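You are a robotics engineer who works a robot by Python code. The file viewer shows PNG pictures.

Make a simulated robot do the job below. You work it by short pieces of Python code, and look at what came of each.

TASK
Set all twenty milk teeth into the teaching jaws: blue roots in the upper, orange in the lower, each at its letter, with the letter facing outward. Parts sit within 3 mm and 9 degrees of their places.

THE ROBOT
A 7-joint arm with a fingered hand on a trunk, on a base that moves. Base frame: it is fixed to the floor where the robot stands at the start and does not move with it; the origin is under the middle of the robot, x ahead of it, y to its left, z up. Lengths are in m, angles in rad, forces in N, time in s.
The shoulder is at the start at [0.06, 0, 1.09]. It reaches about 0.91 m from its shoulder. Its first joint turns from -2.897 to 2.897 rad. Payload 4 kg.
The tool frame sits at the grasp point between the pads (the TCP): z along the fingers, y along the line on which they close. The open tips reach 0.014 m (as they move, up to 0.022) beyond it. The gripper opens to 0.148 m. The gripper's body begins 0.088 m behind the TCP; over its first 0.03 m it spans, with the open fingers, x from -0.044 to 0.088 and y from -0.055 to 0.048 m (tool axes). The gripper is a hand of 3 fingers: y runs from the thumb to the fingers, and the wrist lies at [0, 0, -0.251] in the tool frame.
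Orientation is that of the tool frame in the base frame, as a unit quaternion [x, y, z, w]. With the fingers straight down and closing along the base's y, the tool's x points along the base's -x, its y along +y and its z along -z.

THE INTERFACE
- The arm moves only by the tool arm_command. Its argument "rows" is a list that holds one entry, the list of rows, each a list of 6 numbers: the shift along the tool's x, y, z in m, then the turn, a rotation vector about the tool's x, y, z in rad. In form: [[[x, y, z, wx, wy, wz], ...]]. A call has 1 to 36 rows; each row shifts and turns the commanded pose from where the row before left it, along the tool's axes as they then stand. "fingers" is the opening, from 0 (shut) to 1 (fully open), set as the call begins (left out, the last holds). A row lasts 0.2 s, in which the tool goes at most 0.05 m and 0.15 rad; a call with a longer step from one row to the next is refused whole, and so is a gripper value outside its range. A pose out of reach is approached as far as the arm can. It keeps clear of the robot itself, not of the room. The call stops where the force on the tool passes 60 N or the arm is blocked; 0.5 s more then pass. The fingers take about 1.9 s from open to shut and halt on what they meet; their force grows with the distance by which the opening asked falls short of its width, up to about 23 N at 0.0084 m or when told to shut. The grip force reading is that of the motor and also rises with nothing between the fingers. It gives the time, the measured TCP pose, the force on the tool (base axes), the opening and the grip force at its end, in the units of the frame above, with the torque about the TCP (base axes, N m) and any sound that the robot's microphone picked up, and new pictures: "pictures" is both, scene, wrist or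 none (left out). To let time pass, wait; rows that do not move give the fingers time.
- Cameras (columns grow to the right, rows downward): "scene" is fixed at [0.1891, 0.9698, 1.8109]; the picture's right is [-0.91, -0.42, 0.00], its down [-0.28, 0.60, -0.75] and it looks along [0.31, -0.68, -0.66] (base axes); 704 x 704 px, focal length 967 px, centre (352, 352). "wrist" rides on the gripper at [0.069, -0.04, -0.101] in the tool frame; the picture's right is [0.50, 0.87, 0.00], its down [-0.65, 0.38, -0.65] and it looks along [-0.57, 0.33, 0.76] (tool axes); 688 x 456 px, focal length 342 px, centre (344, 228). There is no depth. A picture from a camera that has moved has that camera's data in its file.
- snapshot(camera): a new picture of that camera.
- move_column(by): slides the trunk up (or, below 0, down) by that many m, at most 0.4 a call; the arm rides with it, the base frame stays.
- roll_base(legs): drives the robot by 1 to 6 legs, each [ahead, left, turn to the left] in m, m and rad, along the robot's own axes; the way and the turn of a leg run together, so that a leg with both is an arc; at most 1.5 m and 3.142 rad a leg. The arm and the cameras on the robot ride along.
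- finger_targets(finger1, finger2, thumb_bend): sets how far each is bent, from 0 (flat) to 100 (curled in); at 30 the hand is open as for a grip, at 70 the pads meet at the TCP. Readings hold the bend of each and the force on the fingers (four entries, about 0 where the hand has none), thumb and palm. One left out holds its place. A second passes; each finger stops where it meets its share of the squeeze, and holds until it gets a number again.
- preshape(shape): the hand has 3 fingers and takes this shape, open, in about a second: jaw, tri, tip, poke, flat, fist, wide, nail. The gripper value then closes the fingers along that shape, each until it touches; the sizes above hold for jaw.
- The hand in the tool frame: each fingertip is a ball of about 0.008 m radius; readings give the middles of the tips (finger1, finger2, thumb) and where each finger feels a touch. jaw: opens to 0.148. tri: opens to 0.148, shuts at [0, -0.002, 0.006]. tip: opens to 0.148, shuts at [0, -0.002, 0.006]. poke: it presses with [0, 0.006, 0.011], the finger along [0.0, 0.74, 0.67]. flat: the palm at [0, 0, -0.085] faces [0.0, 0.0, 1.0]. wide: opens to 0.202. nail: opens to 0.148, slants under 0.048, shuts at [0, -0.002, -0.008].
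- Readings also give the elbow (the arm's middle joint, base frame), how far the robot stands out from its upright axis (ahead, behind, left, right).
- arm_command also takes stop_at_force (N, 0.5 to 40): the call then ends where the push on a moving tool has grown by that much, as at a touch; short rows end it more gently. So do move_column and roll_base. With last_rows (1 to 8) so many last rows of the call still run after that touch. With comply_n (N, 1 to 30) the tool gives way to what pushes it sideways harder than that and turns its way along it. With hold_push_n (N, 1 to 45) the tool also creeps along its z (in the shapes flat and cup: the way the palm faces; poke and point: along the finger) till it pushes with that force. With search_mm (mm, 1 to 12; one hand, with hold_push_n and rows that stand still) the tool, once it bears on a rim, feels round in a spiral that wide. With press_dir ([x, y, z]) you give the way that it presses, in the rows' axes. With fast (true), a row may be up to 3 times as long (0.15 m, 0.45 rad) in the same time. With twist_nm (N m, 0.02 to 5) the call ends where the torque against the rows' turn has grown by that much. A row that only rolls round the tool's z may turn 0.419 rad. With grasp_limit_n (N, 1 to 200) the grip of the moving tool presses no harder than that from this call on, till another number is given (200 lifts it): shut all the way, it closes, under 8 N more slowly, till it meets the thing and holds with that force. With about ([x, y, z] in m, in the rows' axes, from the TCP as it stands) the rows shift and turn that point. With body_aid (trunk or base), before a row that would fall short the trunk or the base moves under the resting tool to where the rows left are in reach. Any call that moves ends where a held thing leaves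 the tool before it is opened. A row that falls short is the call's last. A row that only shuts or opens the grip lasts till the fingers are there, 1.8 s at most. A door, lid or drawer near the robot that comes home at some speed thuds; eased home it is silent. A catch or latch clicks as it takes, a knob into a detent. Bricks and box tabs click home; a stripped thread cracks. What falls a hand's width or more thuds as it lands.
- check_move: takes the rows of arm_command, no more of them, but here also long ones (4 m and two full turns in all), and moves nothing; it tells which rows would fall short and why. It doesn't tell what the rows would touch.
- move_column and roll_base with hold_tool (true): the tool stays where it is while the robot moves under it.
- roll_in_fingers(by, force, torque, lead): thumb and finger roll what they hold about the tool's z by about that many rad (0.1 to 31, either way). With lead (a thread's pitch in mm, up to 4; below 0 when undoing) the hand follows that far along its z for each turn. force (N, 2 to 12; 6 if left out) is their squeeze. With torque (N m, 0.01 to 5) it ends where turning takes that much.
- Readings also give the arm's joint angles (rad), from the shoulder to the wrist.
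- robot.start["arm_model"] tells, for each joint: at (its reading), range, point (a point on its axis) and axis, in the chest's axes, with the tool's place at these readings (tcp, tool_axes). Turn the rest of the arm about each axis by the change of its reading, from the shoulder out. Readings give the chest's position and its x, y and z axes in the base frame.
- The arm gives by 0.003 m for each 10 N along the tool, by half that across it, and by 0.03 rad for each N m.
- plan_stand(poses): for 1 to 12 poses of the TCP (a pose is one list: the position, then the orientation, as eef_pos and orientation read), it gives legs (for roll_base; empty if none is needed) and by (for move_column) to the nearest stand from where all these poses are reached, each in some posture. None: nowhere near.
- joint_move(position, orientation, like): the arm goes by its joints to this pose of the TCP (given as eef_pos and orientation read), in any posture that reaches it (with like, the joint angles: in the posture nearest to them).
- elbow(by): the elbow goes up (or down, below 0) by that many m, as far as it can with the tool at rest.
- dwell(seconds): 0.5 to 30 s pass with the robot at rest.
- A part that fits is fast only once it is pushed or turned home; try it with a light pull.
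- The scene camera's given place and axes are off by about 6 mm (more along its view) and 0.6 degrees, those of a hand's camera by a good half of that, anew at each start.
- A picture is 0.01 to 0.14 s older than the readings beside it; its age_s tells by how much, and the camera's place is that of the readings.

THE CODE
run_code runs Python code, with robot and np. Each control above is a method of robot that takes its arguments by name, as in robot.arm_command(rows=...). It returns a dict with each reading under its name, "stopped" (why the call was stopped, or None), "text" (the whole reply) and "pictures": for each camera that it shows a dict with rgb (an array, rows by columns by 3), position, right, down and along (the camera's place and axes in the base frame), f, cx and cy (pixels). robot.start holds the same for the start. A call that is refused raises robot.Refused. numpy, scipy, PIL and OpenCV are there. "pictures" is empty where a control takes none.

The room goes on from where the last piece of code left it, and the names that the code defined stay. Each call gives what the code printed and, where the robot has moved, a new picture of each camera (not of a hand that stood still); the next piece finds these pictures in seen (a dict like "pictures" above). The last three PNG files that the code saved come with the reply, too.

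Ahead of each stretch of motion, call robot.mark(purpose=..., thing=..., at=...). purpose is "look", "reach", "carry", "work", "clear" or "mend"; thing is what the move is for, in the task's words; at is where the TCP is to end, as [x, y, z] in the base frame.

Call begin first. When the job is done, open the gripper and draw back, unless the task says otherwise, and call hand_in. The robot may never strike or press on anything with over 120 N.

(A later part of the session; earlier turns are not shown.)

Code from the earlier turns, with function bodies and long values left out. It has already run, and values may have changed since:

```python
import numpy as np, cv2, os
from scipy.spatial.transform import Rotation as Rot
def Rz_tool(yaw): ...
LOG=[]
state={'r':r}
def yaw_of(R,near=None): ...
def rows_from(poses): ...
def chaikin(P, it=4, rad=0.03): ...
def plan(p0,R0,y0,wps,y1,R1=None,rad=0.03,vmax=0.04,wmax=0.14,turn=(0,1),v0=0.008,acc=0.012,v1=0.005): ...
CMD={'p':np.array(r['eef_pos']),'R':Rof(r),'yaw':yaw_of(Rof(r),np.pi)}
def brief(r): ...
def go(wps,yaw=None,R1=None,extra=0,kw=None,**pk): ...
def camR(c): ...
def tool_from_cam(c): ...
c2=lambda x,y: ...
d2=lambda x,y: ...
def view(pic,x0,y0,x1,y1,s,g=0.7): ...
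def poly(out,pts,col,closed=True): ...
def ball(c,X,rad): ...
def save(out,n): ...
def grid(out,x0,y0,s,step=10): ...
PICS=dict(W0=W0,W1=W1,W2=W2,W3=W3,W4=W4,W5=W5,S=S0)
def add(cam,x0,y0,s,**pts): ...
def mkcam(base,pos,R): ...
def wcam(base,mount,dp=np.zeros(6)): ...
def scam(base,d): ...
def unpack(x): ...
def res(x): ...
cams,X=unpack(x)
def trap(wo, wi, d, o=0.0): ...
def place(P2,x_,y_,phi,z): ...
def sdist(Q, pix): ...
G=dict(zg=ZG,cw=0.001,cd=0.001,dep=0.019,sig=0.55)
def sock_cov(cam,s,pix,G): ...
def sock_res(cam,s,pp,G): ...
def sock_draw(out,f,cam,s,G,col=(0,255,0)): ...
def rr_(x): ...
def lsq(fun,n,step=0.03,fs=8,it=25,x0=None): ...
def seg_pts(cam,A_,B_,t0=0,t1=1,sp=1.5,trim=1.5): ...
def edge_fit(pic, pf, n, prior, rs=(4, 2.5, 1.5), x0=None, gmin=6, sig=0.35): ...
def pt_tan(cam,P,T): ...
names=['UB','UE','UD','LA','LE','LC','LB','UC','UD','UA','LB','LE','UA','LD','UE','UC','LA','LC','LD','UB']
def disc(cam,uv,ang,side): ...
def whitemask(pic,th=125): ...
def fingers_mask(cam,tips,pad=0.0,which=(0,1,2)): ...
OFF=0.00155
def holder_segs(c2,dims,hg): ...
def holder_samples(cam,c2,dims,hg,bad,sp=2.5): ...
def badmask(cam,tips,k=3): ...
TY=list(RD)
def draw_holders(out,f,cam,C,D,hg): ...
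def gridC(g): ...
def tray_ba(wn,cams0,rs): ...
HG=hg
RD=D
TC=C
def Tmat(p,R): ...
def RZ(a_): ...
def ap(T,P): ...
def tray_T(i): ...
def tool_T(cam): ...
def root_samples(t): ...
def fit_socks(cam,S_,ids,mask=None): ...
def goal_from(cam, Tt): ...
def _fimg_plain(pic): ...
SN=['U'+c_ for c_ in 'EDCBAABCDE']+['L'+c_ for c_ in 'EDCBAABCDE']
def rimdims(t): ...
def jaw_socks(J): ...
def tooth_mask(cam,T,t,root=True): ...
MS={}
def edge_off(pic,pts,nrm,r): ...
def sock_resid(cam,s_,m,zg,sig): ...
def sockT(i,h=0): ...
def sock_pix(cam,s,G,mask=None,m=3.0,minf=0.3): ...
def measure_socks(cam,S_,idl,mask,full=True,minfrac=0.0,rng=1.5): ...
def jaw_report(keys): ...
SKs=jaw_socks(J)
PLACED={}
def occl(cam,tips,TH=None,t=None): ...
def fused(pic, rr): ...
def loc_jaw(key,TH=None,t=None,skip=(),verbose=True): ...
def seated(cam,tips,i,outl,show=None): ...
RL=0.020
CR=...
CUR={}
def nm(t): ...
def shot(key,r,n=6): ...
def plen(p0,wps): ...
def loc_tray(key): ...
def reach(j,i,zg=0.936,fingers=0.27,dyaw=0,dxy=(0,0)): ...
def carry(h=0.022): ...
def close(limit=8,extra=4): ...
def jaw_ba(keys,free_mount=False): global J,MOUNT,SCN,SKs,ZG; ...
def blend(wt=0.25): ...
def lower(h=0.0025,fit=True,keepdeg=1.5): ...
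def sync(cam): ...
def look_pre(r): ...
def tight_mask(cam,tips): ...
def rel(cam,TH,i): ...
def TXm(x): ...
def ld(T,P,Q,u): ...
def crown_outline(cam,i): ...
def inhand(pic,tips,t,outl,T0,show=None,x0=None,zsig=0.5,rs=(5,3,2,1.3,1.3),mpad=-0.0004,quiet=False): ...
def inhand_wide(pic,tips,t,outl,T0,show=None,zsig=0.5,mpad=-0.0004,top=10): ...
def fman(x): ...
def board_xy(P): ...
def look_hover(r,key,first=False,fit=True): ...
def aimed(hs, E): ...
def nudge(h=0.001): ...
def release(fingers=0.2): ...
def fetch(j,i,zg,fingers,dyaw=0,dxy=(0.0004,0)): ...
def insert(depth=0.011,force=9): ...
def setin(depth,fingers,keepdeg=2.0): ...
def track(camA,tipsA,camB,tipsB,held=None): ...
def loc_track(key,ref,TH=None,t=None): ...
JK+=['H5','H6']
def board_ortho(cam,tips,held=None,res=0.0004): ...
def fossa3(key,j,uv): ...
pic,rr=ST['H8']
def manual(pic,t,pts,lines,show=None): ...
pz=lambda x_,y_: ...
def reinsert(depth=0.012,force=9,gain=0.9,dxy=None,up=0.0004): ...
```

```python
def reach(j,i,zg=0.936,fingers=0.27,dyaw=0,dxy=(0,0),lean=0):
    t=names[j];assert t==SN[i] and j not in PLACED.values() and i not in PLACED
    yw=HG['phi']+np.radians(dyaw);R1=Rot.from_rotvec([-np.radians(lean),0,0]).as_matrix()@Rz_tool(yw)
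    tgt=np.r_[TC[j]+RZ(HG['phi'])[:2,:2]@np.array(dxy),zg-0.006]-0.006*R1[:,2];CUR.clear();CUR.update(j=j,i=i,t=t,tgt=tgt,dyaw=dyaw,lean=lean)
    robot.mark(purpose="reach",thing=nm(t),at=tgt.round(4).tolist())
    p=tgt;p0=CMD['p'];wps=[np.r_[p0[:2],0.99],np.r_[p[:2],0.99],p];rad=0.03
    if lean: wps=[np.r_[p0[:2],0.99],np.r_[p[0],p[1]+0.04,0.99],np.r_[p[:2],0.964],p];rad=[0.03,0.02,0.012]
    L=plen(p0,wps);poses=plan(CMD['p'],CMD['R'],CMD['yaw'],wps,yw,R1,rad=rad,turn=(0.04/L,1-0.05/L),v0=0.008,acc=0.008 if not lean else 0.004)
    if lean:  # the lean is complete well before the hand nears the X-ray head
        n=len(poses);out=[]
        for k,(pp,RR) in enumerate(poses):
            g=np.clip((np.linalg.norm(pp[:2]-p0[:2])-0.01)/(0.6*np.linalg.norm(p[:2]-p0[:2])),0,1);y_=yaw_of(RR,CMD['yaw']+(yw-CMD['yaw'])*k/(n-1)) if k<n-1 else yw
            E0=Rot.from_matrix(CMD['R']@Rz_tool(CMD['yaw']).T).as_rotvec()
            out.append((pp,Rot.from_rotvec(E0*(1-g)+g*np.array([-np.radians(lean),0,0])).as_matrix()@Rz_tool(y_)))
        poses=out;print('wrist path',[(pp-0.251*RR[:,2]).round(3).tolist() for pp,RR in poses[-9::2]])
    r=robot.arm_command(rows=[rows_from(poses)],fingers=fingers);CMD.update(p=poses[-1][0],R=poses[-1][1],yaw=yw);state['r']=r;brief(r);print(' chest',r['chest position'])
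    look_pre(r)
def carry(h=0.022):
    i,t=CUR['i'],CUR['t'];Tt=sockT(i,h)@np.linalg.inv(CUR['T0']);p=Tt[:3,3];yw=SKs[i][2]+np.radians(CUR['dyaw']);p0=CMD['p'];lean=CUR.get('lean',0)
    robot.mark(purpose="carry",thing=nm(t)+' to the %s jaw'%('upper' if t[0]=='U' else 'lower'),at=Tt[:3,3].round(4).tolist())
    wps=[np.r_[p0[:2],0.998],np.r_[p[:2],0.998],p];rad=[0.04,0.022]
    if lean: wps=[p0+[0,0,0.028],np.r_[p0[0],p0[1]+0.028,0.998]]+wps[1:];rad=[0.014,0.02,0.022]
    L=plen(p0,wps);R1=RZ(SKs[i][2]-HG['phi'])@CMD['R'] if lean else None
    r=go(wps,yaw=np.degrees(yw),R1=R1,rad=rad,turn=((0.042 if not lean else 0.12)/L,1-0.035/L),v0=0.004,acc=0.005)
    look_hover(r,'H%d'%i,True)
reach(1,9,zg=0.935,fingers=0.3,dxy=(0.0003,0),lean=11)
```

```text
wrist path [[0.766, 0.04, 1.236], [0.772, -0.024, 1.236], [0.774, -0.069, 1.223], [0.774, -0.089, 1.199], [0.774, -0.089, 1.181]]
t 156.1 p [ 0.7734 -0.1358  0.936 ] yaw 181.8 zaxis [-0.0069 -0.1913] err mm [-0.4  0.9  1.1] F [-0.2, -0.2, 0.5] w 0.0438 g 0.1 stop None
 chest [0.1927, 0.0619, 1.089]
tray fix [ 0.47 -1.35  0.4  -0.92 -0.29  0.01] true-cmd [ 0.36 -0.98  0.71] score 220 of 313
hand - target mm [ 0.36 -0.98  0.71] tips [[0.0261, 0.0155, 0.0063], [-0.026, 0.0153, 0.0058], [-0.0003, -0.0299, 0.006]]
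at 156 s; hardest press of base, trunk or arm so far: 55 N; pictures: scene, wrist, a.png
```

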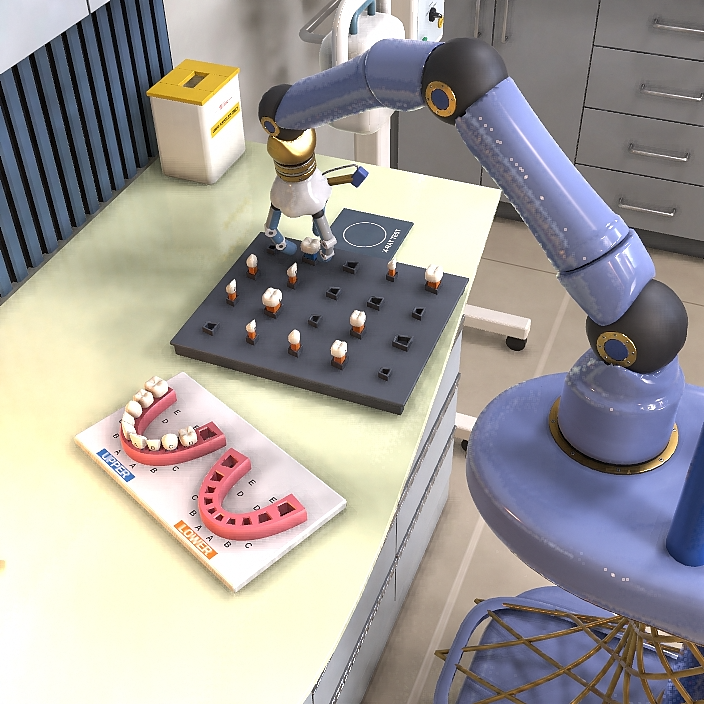

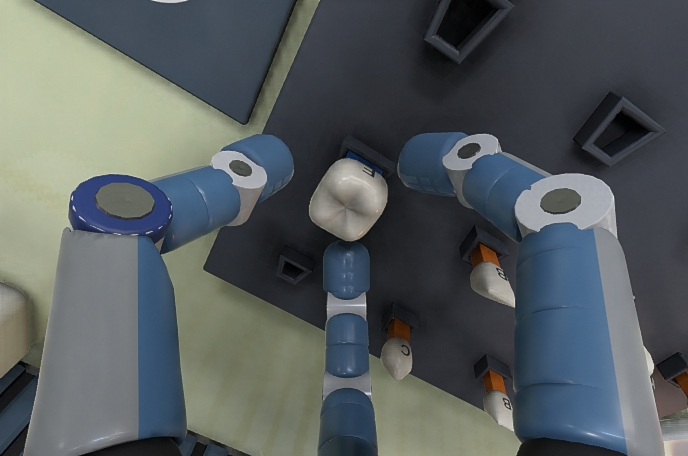

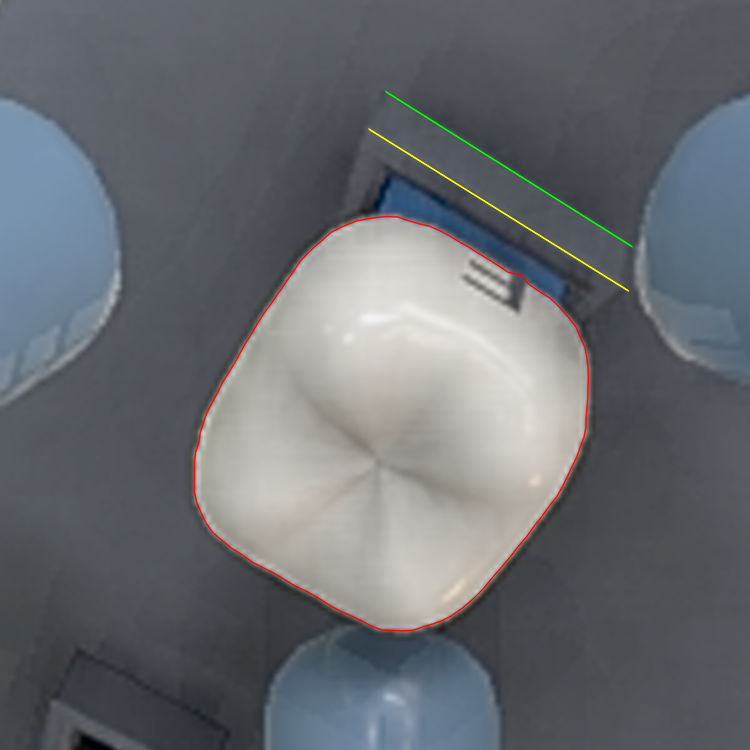

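```python
if close(): carry()
```

```text
t 157.5 p [ 0.772  -0.1365  0.9344] yaw 181.8 zaxis [-0.0049 -0.1913] err mm [-1.5 -0.1 -0.5] F [1.3, 0.2, -0.4] w 0.0244 g 5.5 stop None
 forces [6.2, 7.1, 0.0, 0.0, 6.6, 0.0] tips [[0.018, 0.0098, 0.0047], [-0.0196, 0.0108, 0.0058], [-0.0002, -0.0195, 0.0062]] touch [[0.0119, 0.0078, 0.0053], [-0.0145, 0.008, 0.0072], [-0.0006, -0.0133, 0.0056]]
t 161.7 p [0.7279 0.2691 0.9651] yaw 148.6 zaxis [-0.1097 -0.1552] err mm [ 0.5  2.8 -1.2] F [0.5, 0.0, -0.2] w 0.0251 g 5.0 stop None
in hand: shift mm [-0.19 -0.89 -0.  ] turn deg [ 2.  -0.2 -1.6] score 111 of 135 root at [-1.07  4.88 32.64]
jaw fix [-0.15  0.3   0.15  0.13  0.09  0.32] true-cmd [ 0.02  2.81 -1.14] 9(0.0,0.1) 11(-0.1,0.0) 12(0.1,-0.1)
 target socket seen at [-0.03 -0.    0.  ] part 0.63
root off aim mm [ 1.5  -2.28 20.87] deg [ 2.  -0.2 -1.4]
at 162 s; hardest press of base, trunk or arm so far: 55 N; pictures: scene, wrist, a.png
```

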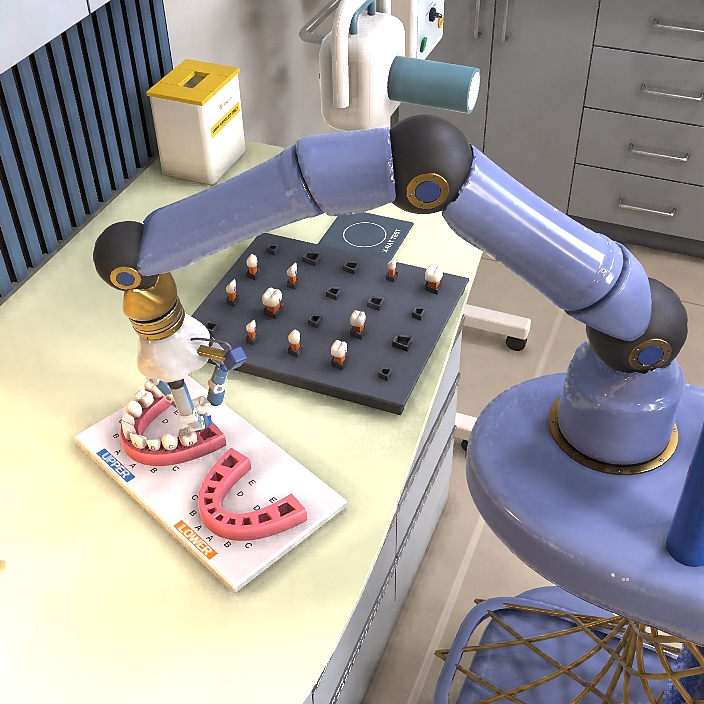

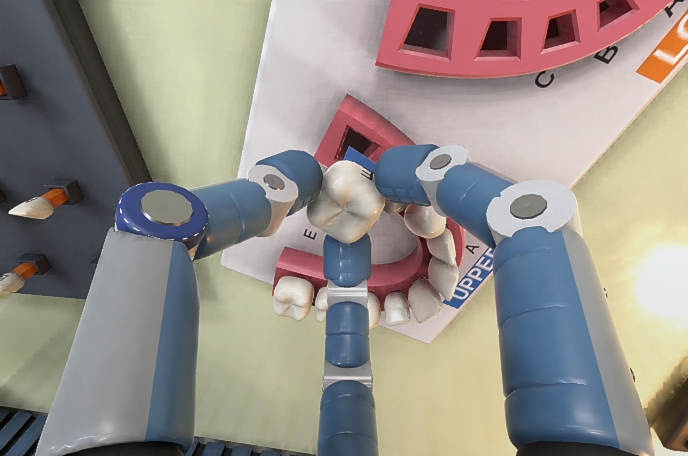

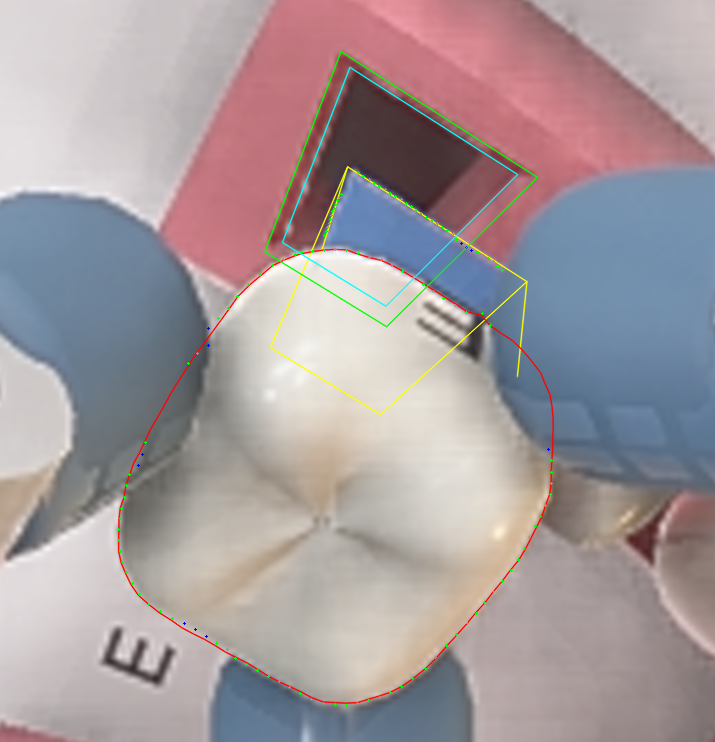

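```python
import inspect
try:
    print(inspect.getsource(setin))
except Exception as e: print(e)
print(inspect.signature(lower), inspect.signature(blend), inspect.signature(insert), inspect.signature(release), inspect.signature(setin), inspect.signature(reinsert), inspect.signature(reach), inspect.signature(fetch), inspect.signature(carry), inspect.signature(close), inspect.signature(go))
lower(h=0.0045)
```

```text
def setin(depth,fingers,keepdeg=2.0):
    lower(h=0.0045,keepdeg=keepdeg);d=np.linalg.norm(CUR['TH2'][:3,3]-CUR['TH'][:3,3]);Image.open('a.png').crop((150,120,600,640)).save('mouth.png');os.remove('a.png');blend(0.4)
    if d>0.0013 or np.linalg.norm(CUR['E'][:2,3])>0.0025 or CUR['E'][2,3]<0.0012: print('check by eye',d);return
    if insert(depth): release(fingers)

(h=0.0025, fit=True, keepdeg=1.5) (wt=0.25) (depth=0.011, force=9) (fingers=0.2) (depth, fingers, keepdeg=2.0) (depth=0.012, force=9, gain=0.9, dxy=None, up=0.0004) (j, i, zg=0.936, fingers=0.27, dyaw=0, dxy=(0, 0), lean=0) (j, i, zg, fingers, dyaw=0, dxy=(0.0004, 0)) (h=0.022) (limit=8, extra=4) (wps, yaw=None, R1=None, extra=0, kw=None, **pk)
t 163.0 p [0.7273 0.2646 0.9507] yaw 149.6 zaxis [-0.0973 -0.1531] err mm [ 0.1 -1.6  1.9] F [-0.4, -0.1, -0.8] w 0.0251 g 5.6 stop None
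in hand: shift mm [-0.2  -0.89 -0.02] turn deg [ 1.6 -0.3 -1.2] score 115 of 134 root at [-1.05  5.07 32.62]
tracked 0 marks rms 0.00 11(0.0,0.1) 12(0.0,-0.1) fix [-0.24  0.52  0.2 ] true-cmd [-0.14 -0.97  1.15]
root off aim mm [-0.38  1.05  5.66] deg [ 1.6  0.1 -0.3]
at 163 s; hardest press of base, trunk or arm so far: 55 N; pictures: scene, wrist, a.png
```

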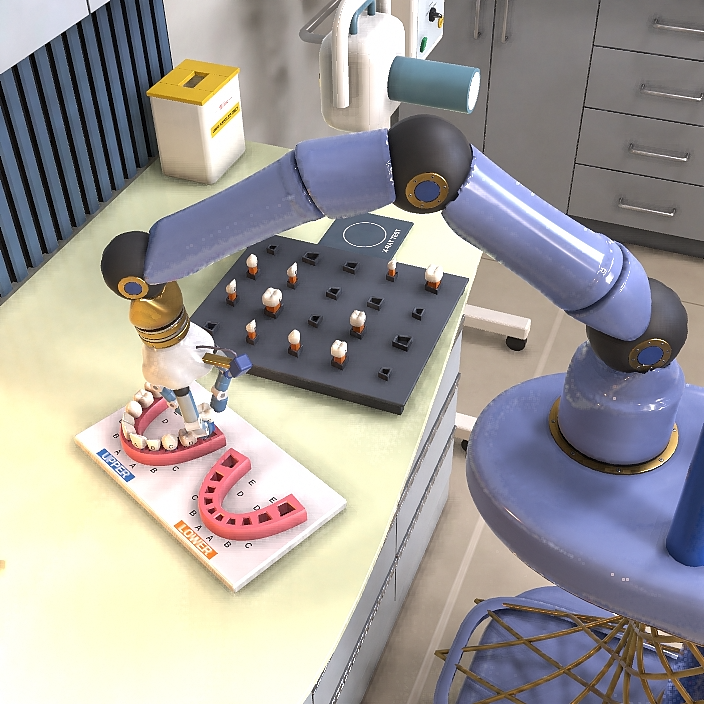

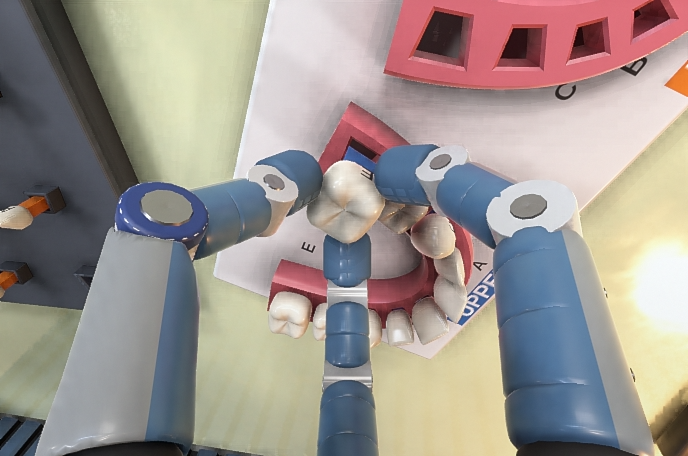

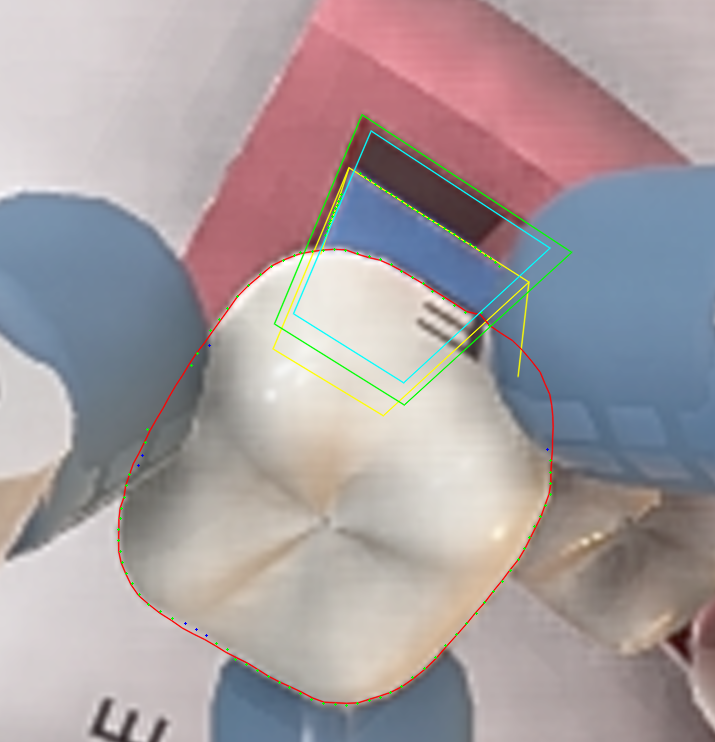

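```python
blend(0.4)
if insert(0.013): release(0.27)
```

```text
root off aim mm [-0.36  0.97  5.65] deg [ 1.6  0.1 -0.3]
t 164.8 p [0.7264 0.2661 0.9308] yaw 149.6 zaxis [-0.0973 -0.1531] err mm [-0.8 -0.1 -0.5] F [0.1, 0.6, 0.8] w 0.0251 g 5.2 stop None
 forces [4.7, 5.6, 0.1, 0.0, 4.2, 0.1]
t 166.0 p [0.7264 0.2662 0.931 ] yaw 149.6 zaxis [-0.0973 -0.1531] err mm [-0.8 -0.  -0.3] F [-0.3, 0.1, -0.5] w 0.0386 g 0.1 stop None
tracked 2 marks rms 0.03 11(-0.0,0.1) 12(0.0,-0.2) fix [ 0.09 -0.24 -0.06] true-cmd [-0.54 -0.63 -0.58]
seated 9: root depth mm 19.5 xy [ 0. -0.] deg [ 0.2  0.1 -0.6] score 87 of 108
at 166 s; hardest press of base, trunk or arm so far: 55 N; pictures: scene, wrist, a.png
```

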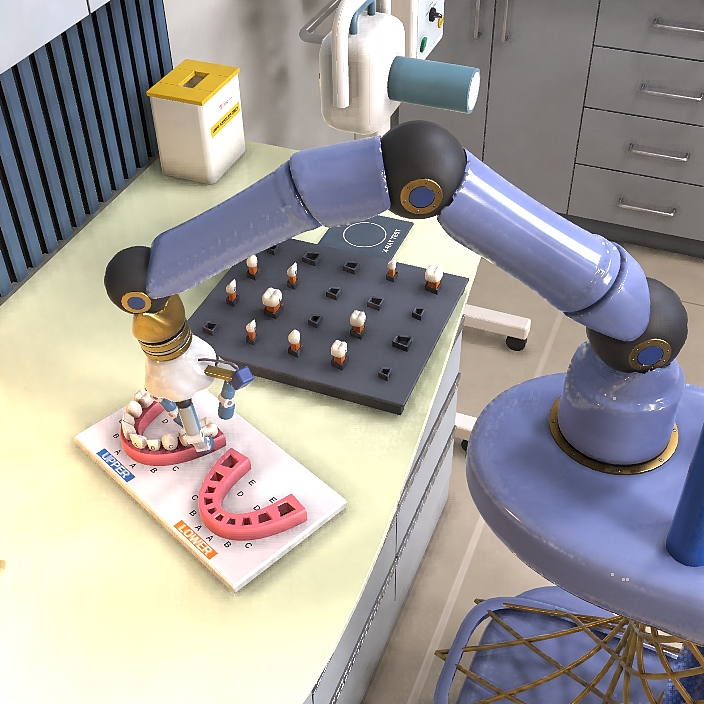

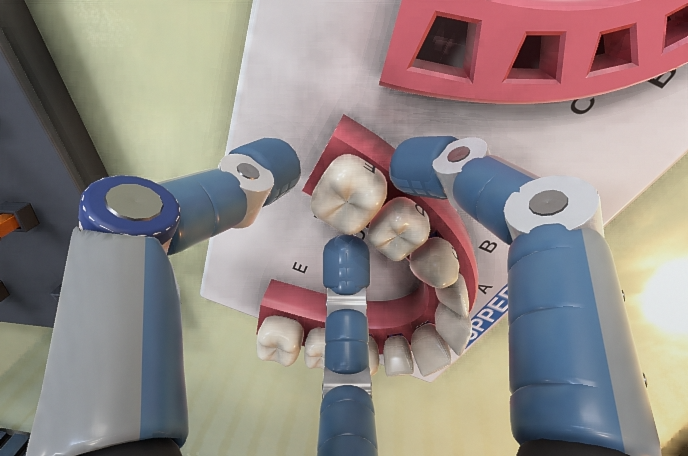

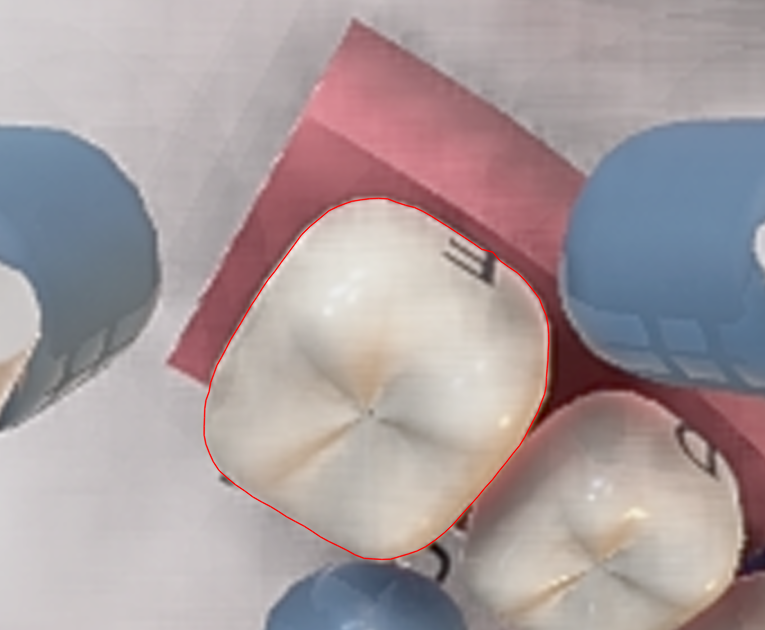

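```python
print(JK, list(cams), list(PICS))
print(np.array(SKs)); print(RD); print(CR); print(SN); print(HG)
```

```text
['W5', 'W6', 'W7', 'H1', 'M1', 'X1', 'H2', 'M2', 'H3', 'M3', 'H4', 'H5', 'H6'] ['W0', 'W1', 'W2', 'W3', 'W4', 'W5', 'S', 'W6', 'W7', 'W8', 'W9', 'P1', 'H1', 'M1', 'X1', 'Y1', 'Y1b', 'R1', 'P2', 'H2', 'M2', 'N2', 'R2', 'P3', 'H3', 'M3', 'R3', 'P4', 'H4', 'M4', 'N4', 'R4', 'P5', 'H5', 'M5', 'N5', 'R5', 'P6', 'H6', 'M6', 'R6', 'P7', 'H7', 'M7', 'R7', 'P8', 'H8', 'M8', 'X8', 'R8', 'P9', 'H9', 'M9', 'R9'] ['W0', 'W1', 'W2', 'W3', 'W4', 'W5', 'S', 'W6', 'W7', 'W8', 'W9', 'P1', 'H1', 'M1', 'X1', 'Y1', 'Y1b', 'R1', 'P2', 'H2', 'M2', 'N2', 'R2', 'P3', 'H3', 'M3', 'R3', 'P4', 'H4', 'M4', 'N4', 'R4', 'P5', 'H5', 'M5', 'N5', 'R5', 'P6', 'H6', 'M6', 'R6', 'P7', 'H7', 'M7', 'R7', 'P8', 'H8', 'M8', 'X8', 'R8', 'P9', 'H9', 'M9', 'R9']
[[ 0.828   0.2253 -0.2011  0.0206  0.0135  0.0203]
 [ 0.8318  0.2505 -0.0841  0.0174  0.0113  0.0173]
 [ 0.8316  0.2733  0.1239  0.0169  0.0108  0.0149]
 [ 0.8263  0.2928  0.4366  0.0142  0.009   0.0113]
 [ 0.8142  0.3085  0.908   0.017   0.0106  0.0119]
 [ 0.7939  0.3165  1.4865  0.017   0.0106  0.0119]
 [ 0.7743  0.3132  1.958   0.0142  0.009   0.0113]
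 [ 0.7571  0.3025  2.2706  0.0169  0.0108  0.0149]
 [ 0.7415  0.2859  2.4787  0.0174  0.0113  0.0173]
 [ 0.7272  0.2648  2.5956  0.0206  0.0135  0.0203]
 [ 0.6748  0.2956 -0.1665  0.0231  0.0146  0.018 ]
 [ 0.6773  0.3235  0.0122  0.0182  0.0117  0.015 ]
 [ 0.6745  0.3445  0.2672  0.0141  0.0092  0.0124]
 [ 0.6674  0.3603  0.6026  0.0138  0.0088  0.0105]
 [ 0.6561  0.3716  1.0113  0.012   0.0079  0.0106]
 [ 0.6428  0.3768  1.3833  0.012   0.0079  0.0106]
 [ 0.6268  0.3762  1.792   0.0138  0.0088  0.0105]
 [ 0.6109  0.3694  2.1273  0.0141  0.0092  0.0124]
 [ 0.5945  0.3559  2.3824  0.0182  0.0117  0.015 ]
 [ 0.5774  0.3338  2.5611  0.0231  0.0146  0.018 ]]
{'UE': array([0.0172, 0.0111, 0.0173]), 'UD': array([0.0138, 0.0089, 0.0142]), 'UC': array([0.0135, 0.0086, 0.0119]), 'UB': array([0.0106, 0.0068, 0.0084]), 'UA': array([0.0132, 0.0083, 0.009 ]), 'LE': array([0.0198, 0.0127, 0.0151]), 'LD': array([0.0146, 0.0094, 0.0119]), 'LC': array([0.0105, 0.0068, 0.0093]), 'LB': array([0.0101, 0.0065, 0.0075]), 'LA': array([0.0082, 0.0053, 0.0075])}
{'UE': array([0.025, 0.028, 0.017]), 'UD': array([0.021, 0.024, 0.015]), 'UC': array([0.02 , 0.019, 0.019]), 'UB': array([0.0155, 0.013 , 0.017 ]), 'UA': array([0.0195, 0.015 , 0.019 ]), 'LE': array([0.029, 0.025, 0.016]), 'LD': array([0.022, 0.02 , 0.017]), 'LC': array([0.016, 0.015, 0.018]), 'LB': array([0.014, 0.012, 0.017]), 'LA': array([0.0125, 0.012 , 0.015 ])}
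['UE', 'UD', 'UC', 'UB', 'UA', 'UA', 'UB', 'UC', 'UD', 'UE', 'LE', 'LD', 'LC', 'LB', 'LA', 'LA', 'LB', 'LC', 'LD', 'LE']
{'z': np.float64(0.9018987335790676), 'h': np.float64(0.008949313634851557), 'o': np.float64(0.003470249694672388), 'phi': np.float64(3.1805596206453237), 'g': array([ 0.7021, -0.0356,  0.039 ,  0.068 ,  0.07  ])}
at 166 s; hardest press of base, trunk or arm so far: 55 N; pictures: none, as the robot has not moved
```

```python
keepcams=dict(cams)
print({k:list(MS[k]) for k in MS})
for k in ['R8','M9','R9']:
    loc_jaw(k)
print({k:list(MS[k]) for k in ['H7','H8','H9','R8','M9','R9']})
old=SKs.copy()
JK+=['H7','H8','R8','H9','M9','R9'];jaw_ba(JK)
print(np.c_[(SKs[10:,:2]*1e3).round(1),np.degrees(SKs[10:,2]).round(1),(SKs[10:,3:]*1e3).round(1),((SKs-old)[10:,:2]*1e3).round(1)])
o=view(PICS['R9'],370,0,688,120,3.5,0.8)
for i in range(10,15): sock_draw(*o,cams['R9'],SKs[i],G)
save(o[0],'a.png')
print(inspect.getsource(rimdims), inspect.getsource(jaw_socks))
```

```text
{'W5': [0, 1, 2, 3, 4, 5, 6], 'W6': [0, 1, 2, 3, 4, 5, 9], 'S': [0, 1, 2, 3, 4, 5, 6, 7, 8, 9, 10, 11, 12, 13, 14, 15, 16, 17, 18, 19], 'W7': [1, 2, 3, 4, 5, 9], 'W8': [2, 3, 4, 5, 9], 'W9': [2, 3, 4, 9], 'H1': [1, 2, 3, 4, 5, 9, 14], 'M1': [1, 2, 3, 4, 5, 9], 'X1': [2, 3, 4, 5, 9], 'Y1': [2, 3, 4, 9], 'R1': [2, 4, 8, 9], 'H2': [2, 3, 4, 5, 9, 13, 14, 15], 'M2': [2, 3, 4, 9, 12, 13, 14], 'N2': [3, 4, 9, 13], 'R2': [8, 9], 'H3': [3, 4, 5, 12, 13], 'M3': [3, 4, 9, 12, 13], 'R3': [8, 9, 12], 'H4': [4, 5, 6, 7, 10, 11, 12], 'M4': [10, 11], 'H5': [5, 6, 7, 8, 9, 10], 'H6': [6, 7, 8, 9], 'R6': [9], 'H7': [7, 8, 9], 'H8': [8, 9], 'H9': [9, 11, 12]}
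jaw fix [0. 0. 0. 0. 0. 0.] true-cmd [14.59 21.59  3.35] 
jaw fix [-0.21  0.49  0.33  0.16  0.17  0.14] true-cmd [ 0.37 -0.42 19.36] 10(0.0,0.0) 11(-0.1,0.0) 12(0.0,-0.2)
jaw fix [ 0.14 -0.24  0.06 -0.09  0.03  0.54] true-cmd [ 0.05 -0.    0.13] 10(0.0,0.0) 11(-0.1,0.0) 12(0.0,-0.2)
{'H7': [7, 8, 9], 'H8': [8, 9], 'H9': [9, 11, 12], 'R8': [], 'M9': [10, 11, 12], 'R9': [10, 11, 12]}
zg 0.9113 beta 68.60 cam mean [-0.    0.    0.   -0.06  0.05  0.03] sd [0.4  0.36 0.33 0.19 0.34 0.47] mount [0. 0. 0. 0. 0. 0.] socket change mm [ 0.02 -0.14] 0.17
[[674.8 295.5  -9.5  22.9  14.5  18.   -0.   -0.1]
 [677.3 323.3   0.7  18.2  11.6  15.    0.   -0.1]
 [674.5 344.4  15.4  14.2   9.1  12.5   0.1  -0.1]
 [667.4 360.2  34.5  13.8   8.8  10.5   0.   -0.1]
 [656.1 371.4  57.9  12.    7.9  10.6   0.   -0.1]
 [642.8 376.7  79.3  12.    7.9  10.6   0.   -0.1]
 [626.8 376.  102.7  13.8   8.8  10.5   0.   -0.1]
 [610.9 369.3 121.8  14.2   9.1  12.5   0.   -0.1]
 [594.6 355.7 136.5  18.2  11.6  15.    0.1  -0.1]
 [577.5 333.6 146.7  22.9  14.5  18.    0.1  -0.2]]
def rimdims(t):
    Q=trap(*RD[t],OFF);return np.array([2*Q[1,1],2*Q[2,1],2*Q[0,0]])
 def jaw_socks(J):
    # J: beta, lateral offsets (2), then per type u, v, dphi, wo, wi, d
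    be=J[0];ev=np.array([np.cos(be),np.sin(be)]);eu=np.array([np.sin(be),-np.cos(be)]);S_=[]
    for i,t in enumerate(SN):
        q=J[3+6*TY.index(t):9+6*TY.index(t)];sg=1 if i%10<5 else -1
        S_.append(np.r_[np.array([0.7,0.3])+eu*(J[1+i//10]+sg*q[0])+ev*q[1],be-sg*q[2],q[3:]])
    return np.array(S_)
at 166 s; hardest press of base, trunk or arm so far: 55 N; pictures: a.png
```

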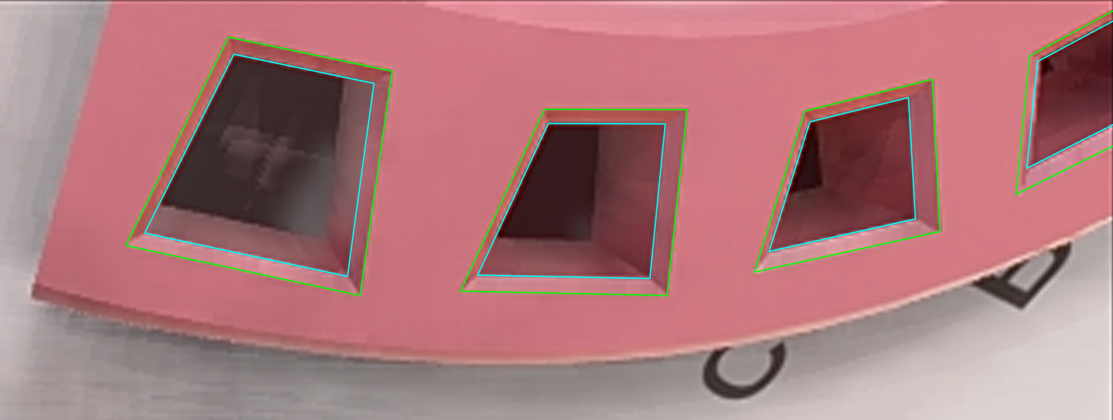

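```python
for t in TY:
    i=SN.index(t);print(t,(rimdims(t)*1e3).round(2),(SKs[i,3:]*1e3).round(2))
print(OFF,RL)
for t in ['LE','LD','LC']:
    i=SN.index(t);Q=trap(*SKs[i,3:],-OFF);RD[t]=np.array([2*Q[1,1],2*Q[2,1],2*Q[0,0]]);print(t,RD[t])
sync(cams['R9'])
for j in range(20):
    if j not in PLACED.values(): print(j,names[j],TC[j].round(3))
r=state['r'];print({k:v for k,v in r.items() if k not in('pictures','text')})
print([ (round(np.degrees(c['yaw'])),c['p'].round(2).tolist(),np.round(l.get('joint angles',l.get('joints',[0]))[-1],2)) for c,l in LOG[-12:]])
print([ (a['range']) for a in robot.start['arm_model']['joints']] if 'joints' in robot.start['arm_model'] else robot.start['arm_model'])
```

```text
UE [20.88 13.65 20.44] [20.62 13.52 20.28]
UD [17.54 11.51 17.3 ] [17.34 11.33 17.3 ]
UC [17.25 11.09 15.01] [16.85 10.81 14.89]
UB [14.51  9.24 11.48] [14.23  9.05 11.29]
UA [17.32 10.62 12.07] [16.95 10.63 11.93]
LE [23.67 15.19 18.25] [22.94 14.54 17.99]
LD [18.43 11.93 15.02] [18.23 11.57 14.99]
LC [14.3   9.35 12.4 ] [14.15  9.13 12.51]
LB [13.98  8.93 10.56] [13.8   8.78 10.49]
LA [12.    7.85 10.62] [11.99  7.85 10.62]
0.00155 0.02
LE [0.019  0.0121 0.0149]
LD [0.0144 0.0091 0.0119]
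LC [0.0104 0.0066 0.0094]
3 LA [ 0.638 -0.143]
4 LE [ 0.57  -0.146]
5 LC [ 0.839 -0.065]
6 LB [ 0.771 -0.068]
10 LB [0.837 0.005]
11 LE [0.769 0.002]
13 LD [ 0.633 -0.003]
16 LA [0.766 0.072]
17 LC [0.698 0.069]
18 LD [0.63  0.067]
{'stopped': None, 'time': 166.0, 'eef_pos': [0.7264, 0.2662, 0.931], 'orientation': [0.261, 0.961, -0.087, -0.027], 'contact_force': [-0.3, 0.1, -0.5], 'mean force': [0.13, -0.15, 0.19], 'wrist_torque': [-0.03, -0.03, -0.01], 'width': 0.0386, 'grasp_force': 0.1, 'shape': 'jaw', 'bend': [60.0, 59.0, 60.0], 'finger forces': [0.0, 0.0, 0.0, 0.1, 0.0, 0.1], 'fingertips': [[0.0233, 0.0147, 0.007], [-0.024, 0.014, 0.0059], [-0.0004, -0.0281, 0.0054]], 'joint angles': [-0.49, 0.761, -0.068, 1.339, -0.054, 1.201, -0.576], 'elbow': [0.4811, 0.1827, 1.3085], "joints allow a turn about the tool's z of": [4.189, -2.793], 'trunk travel left (down, up)': [-0.525, 0.065], 'robot x, y, heading': [0.1892, 0.0583, 0.007], 'stands out': [0.615, 0.344, 0.329, 0.311], 'chest position': [0.1926, 0.062, 1.089], 'chest axes': [[1.0, 0.0034, -0.0001], [-0.0034, 1.0, -0.0001], [0.0001, 0.0001, 1.0]], 'hardest press of base, trunk or arm so far': '55 N'}
[(25, [0.83, 0.29, 0.97], np.float64(1.36)), (182, [0.7, -0.0, 0.93], np.float64(-1.78)), (52, [0.81, 0.31, 0.97], np.float64(0.92)), (182, [0.57, -0.08, 0.93], np.float64(-2.13)), (85, [0.79, 0.32, 0.97], np.float64(0.42)), (182, [0.84, -0.14, 0.93], np.float64(-1.93)), (112, [0.77, 0.31, 0.96], np.float64(-0.01)), (182, [0.7, -0.07, 0.93], np.float64(-1.92)), (130, [0.76, 0.3, 0.97], np.float64(-0.3)), (182, [0.71, -0.14, 0.94], np.float64(-2.06)), (142, [0.74, 0.29, 0.97], np.float64(-0.52)), (149, [0.73, 0.27, 0.97], np.float64(-0.56))]
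{'at': [-0.1391, 0.03211, -0.60249, 1.7387, 0.01798, 1.37584, -2.03785], 'range': [[-2.86234, 2.86234], [-1.46608, 2.05949], [-2.56563, 2.56563], [0.03491, 2.56563], [-2.86234, 2.86234], [-2.00713, 2.00713], [-3.00197, 3.00197]], 'point': [[0.06, 0.0, -0.1617], [0.06, 0.0, 0.0002], [0.0632, 0.0004, 0.1011], [0.1033, -0.0149, 0.3357], [0.2006, -0.0631, 0.3515], [0.3933, -0.1602, 0.309], [0.3933, -0.1602, 0.239]], 'axis': [[0.0, 0.0, -1.0], [-0.1387, 0.9903, 0.0], [0.0317, 0.0044, 0.9995], [0.4466, 0.8945, -0.0181], [0.8763, -0.4414, -0.1931], [0.4498, 0.8931, -0.0004], [0.0003, -0.0006, -1.0]], 'slides': [False, False, False, False, False, False, False], 'tcp': [0.3934, -0.1604, 0.0583], 'tool_axes': [[-1.0, -0.0005, -0.0003], [-0.0005, 1.0, -0.0006], [0.0003, -0.0006, -1.0]]}
at 166 s; hardest press of base, trunk or arm so far: 55 N; pictures: none, as the robot has not moved
```

```python
reach(11,10,zg=0.935,fingers=0.31,dxy=(0.0003,0.0012))
```

```text
t 169.1 p [ 0.7669 -0.0008  0.9347] yaw 182.1 zaxis [ 0.0001 -0.004 ] err mm [-1.5 -1.6 -0.3] F [0.1, 0.5, 0.6] w 0.0448 g 0.0 stop None
 chest [0.1925, 0.0619, 1.0894]
tray fix [ 1.01 -0.32  0.91  0.75  0.63 -1.61] true-cmd [-0.45 -2.22  0.46] score 221 of 346
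hand - target mm [-0.45 -2.22  0.46] tips [[0.0256, 0.0161, 0.0062], [-0.0265, 0.0162, 0.006], [0.0005, -0.0309, 0.006]]
at 169 s; hardest press of base, trunk or arm so far: 55 N; pictures: scene, wrist, a.png
```

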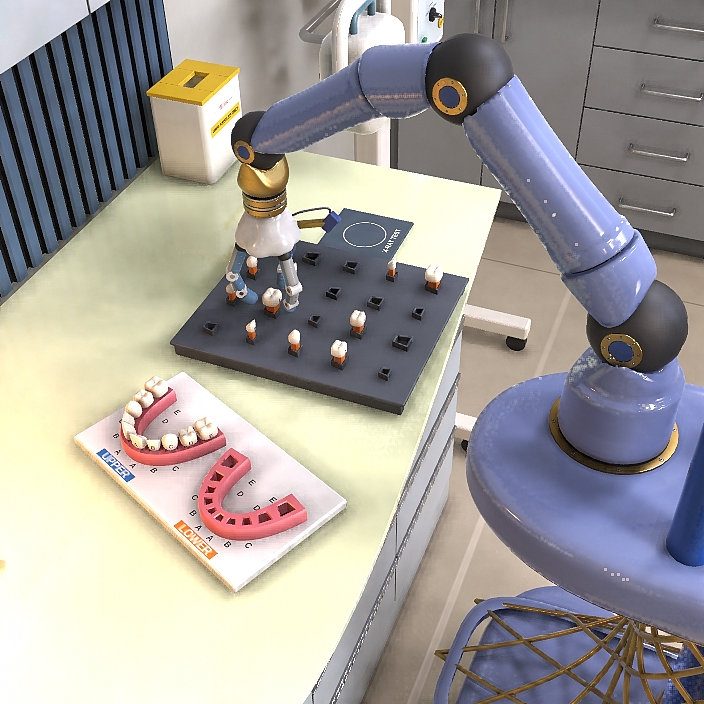

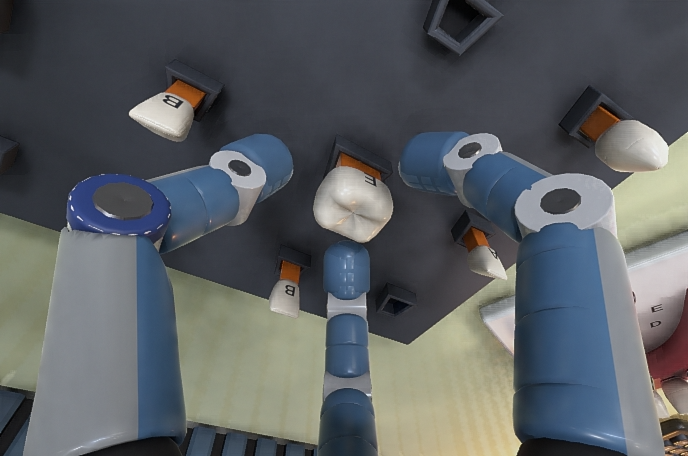

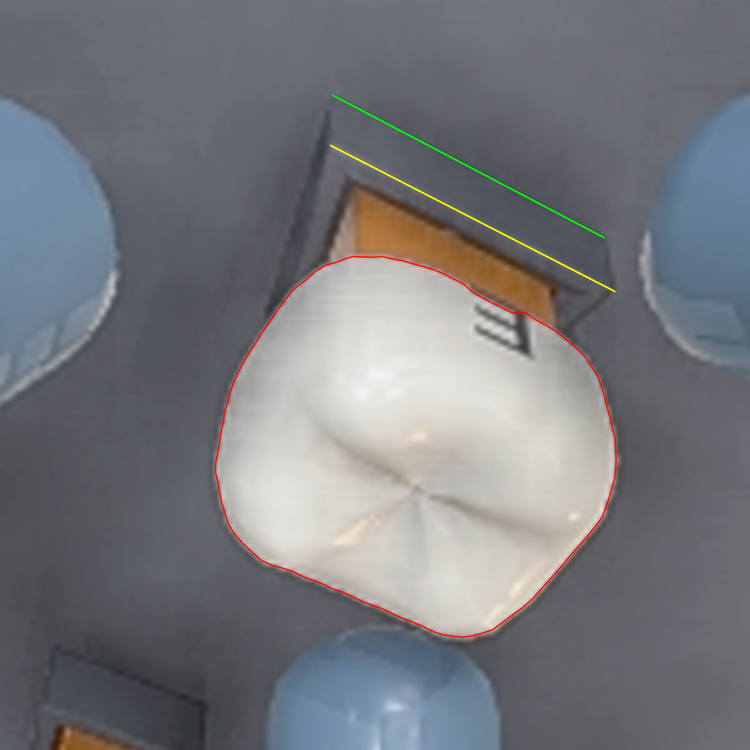

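```python
if close(): carry()
```

```text
t 170.5 p [0.7684 0.0021 0.9342] yaw 182.1 zaxis [ 0.0001 -0.004 ] err mm [ 0.3  1.  -1.3] F [0.1, -0.5, -0.3] w 0.024 g 7.7 stop None
 forces [6.3, 7.0, 0.1, 0.1, 6.6, 0.1] tips [[0.0158, 0.0088, 0.006], [-0.0169, 0.0102, 0.0067], [-0.0008, -0.0196, 0.0061]] touch [[0.0108, 0.0075, 0.0067], [-0.0119, 0.0076, 0.0058], [-0.0003, -0.0139, 0.0049]]
t 176.9 p [0.676  0.3007 0.9679] yaw -9.4 zaxis [ 0.0018 -0.0022] err mm [0.5 4.5 1. ] F [-0.4, -0.7, 0.2] w 0.0242 g 7.9 stop None
in hand: shift mm [0.25 0.65 0.84] turn deg [ 0.6  0.4 -1.2] score 111 of 150 root at [-0.48  0.   32.72]
jaw fix [-0.3  -0.37  0.17 -0.13 -0.   -0.92] true-cmd [0.13 4.15 1.05] 10(-0.2,-0.1) 11(-0.0,0.0) 12(0.0,0.1) 13(0.4,0.1) 14(-0.3,-0.1) 15(-0.1,-0.3) 19(0.0,-0.0)
 target socket seen at [-0.04 -0.1   0.  ] part 0.67
root off aim mm [-0.21  4.97 23.89] deg [ 0.3  0.1 -1. ]
at 177 s; hardest press of base, trunk or arm so far: 55 N; pictures: scene, wrist, a.png
```

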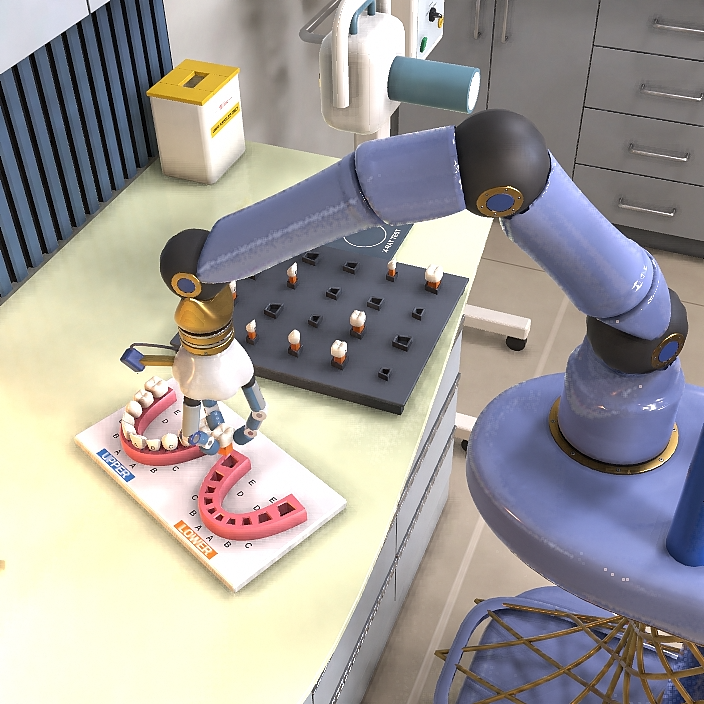

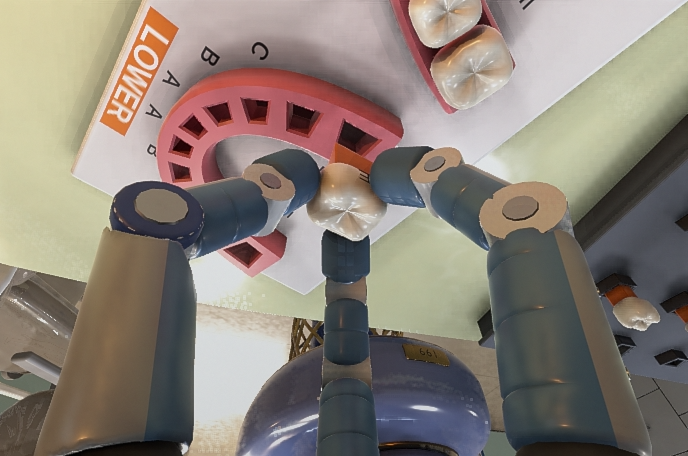

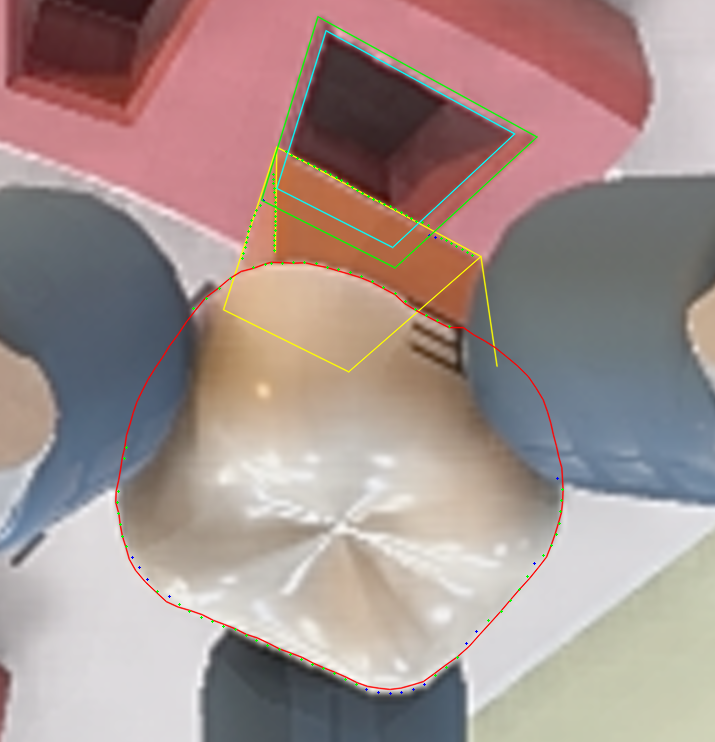

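```python
JK+=['H10'];jaw_ba(JK);CUR['cam']=cams['H10'];sync(CUR['cam']);CUR['E']=rel(CUR['cam'],CUR['TH'],10)
print(np.c_[(SKs[10:,:2]*1e3).round(1),np.degrees(SKs[10:,2]).round(1),(SKs[10:,3:]*1e3).round(1)])
o=view(PICS['H10'],150,60,420,290,3.5,0.8)
for i in range(10,20): sock_draw(*o,cams['H10'],SKs[i],G)
save(o[0],'a.png')
```

```text
zg 0.9114 beta 68.61 cam mean [ 0.    0.   -0.   -0.06  0.05  0.01] sd [0.39 0.36 0.32 0.19 0.34 0.44] mount [0. 0. 0. 0. 0. 0.] socket change mm [0.02 0.01] 0.11
root off aim mm [-0.27  4.94 23.73] deg [ 0.3  0.2 -1. ]
[[674.9 295.5  -9.5  22.9  14.5  18. ]
 [677.3 323.4   0.7  18.2  11.6  15. ]
 [674.6 344.4  15.3  14.2   9.1  12.5]
 [667.5 360.2  34.4  13.8   8.7  10.6]
 [656.2 371.3  58.   11.8   7.6  10.4]
 [642.7 376.6  79.2  11.8   7.6  10.4]
 [626.9 376.1 102.8  13.8   8.7  10.6]
 [610.9 369.4 121.9  14.2   9.1  12.5]
 [594.6 355.8 136.6  18.2  11.6  15. ]
 [577.5 333.6 146.8  22.9  14.5  18. ]]
at 177 s; hardest press of base, trunk or arm so far: 55 N; pictures: a.png
```

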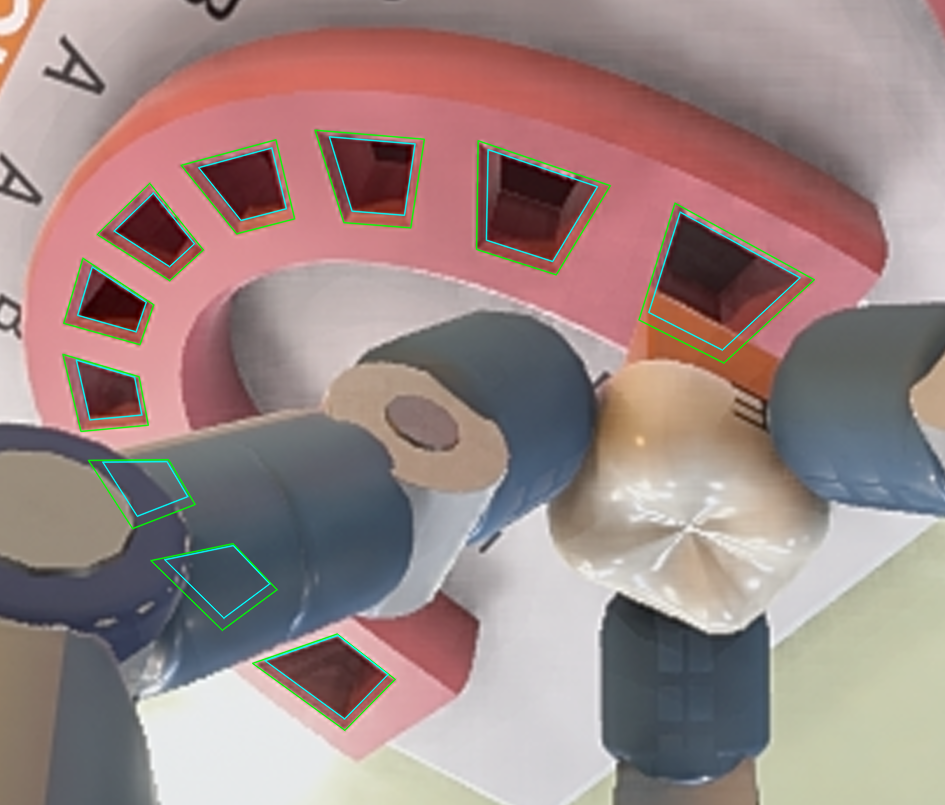

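```python
for t in ['LB','LA']:
    i=SN.index(t);Q=trap(*SKs[i,3:],-OFF);RD[t]=np.array([2*Q[1,1],2*Q[2,1],2*Q[0,0]]);print(t,RD[t])
setin(0.012,0.23)
```

```text
LB [0.0098 0.0063 0.0075]
LA [0.008  0.005  0.0073]
t 178.2 p [0.678  0.2952 0.948 ] yaw -9.1 zaxis [ 0.0018 -0.0022] err mm [ 2.7 -0.4 -0.6] F [0.1, 0.0, 0.3] w 0.0242 g 7.8 stop None
in hand: shift mm [0.11 0.15 0.98] turn deg [ 0.9  0.6 -2.1] score 125 of 163 root at [-0.71  0.38 32.58]
tracked 10 marks rms 0.04 11(-0.3,-0.0) 12(-0.2,0.1) 13(-0.2,0.2) 14(-0.2,0.1) 15(-0.2,0.2) fix [-0.88 -0.95 -0.29] true-cmd [ 1.59 -1.56 -1.12]
root off aim mm [ 1.97 -1.15  3.38] deg [ 0.3  0.2 -0.5]
root off aim mm [ 1.88 -1.31  3.43] deg [ 0.3  0.2 -0.5]
t 180.0 p [0.6758 0.2963 0.9333] yaw -8.9 zaxis [ 0.0018 -0.0021] err mm [0.6 0.7 1.3] F [0.9, 0.9, 0.1] w 0.0243 g 7.4 stop None
 forces [7.8, 7.5, 0.0, 0.0, 7.2, 0.0]
t 181.3 p [0.6757 0.2959 0.9331] yaw -8.9 zaxis [ 0.0018 -0.0021] err mm [0.5 0.3 1.1] F [0.2, 0.4, 0.1] w 0.0341 g 0.1 stop None
tracked 10 marks rms 0.04 12(-0.2,0.1) 13(-0.2,0.3) 14(-0.4,0.2) fix [-0.71 -0.92 -0.8 ] true-cmd [-0.88 -0.78 -0.12]
seated 10: root depth mm 18.7 xy [ 0. -0.] deg [0.2 0.1 0.1] score 88 of 107
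at 181 s; hardest press of base, trunk or arm so far: 55 N; pictures: scene, wrist, mouth.png, a.png
```

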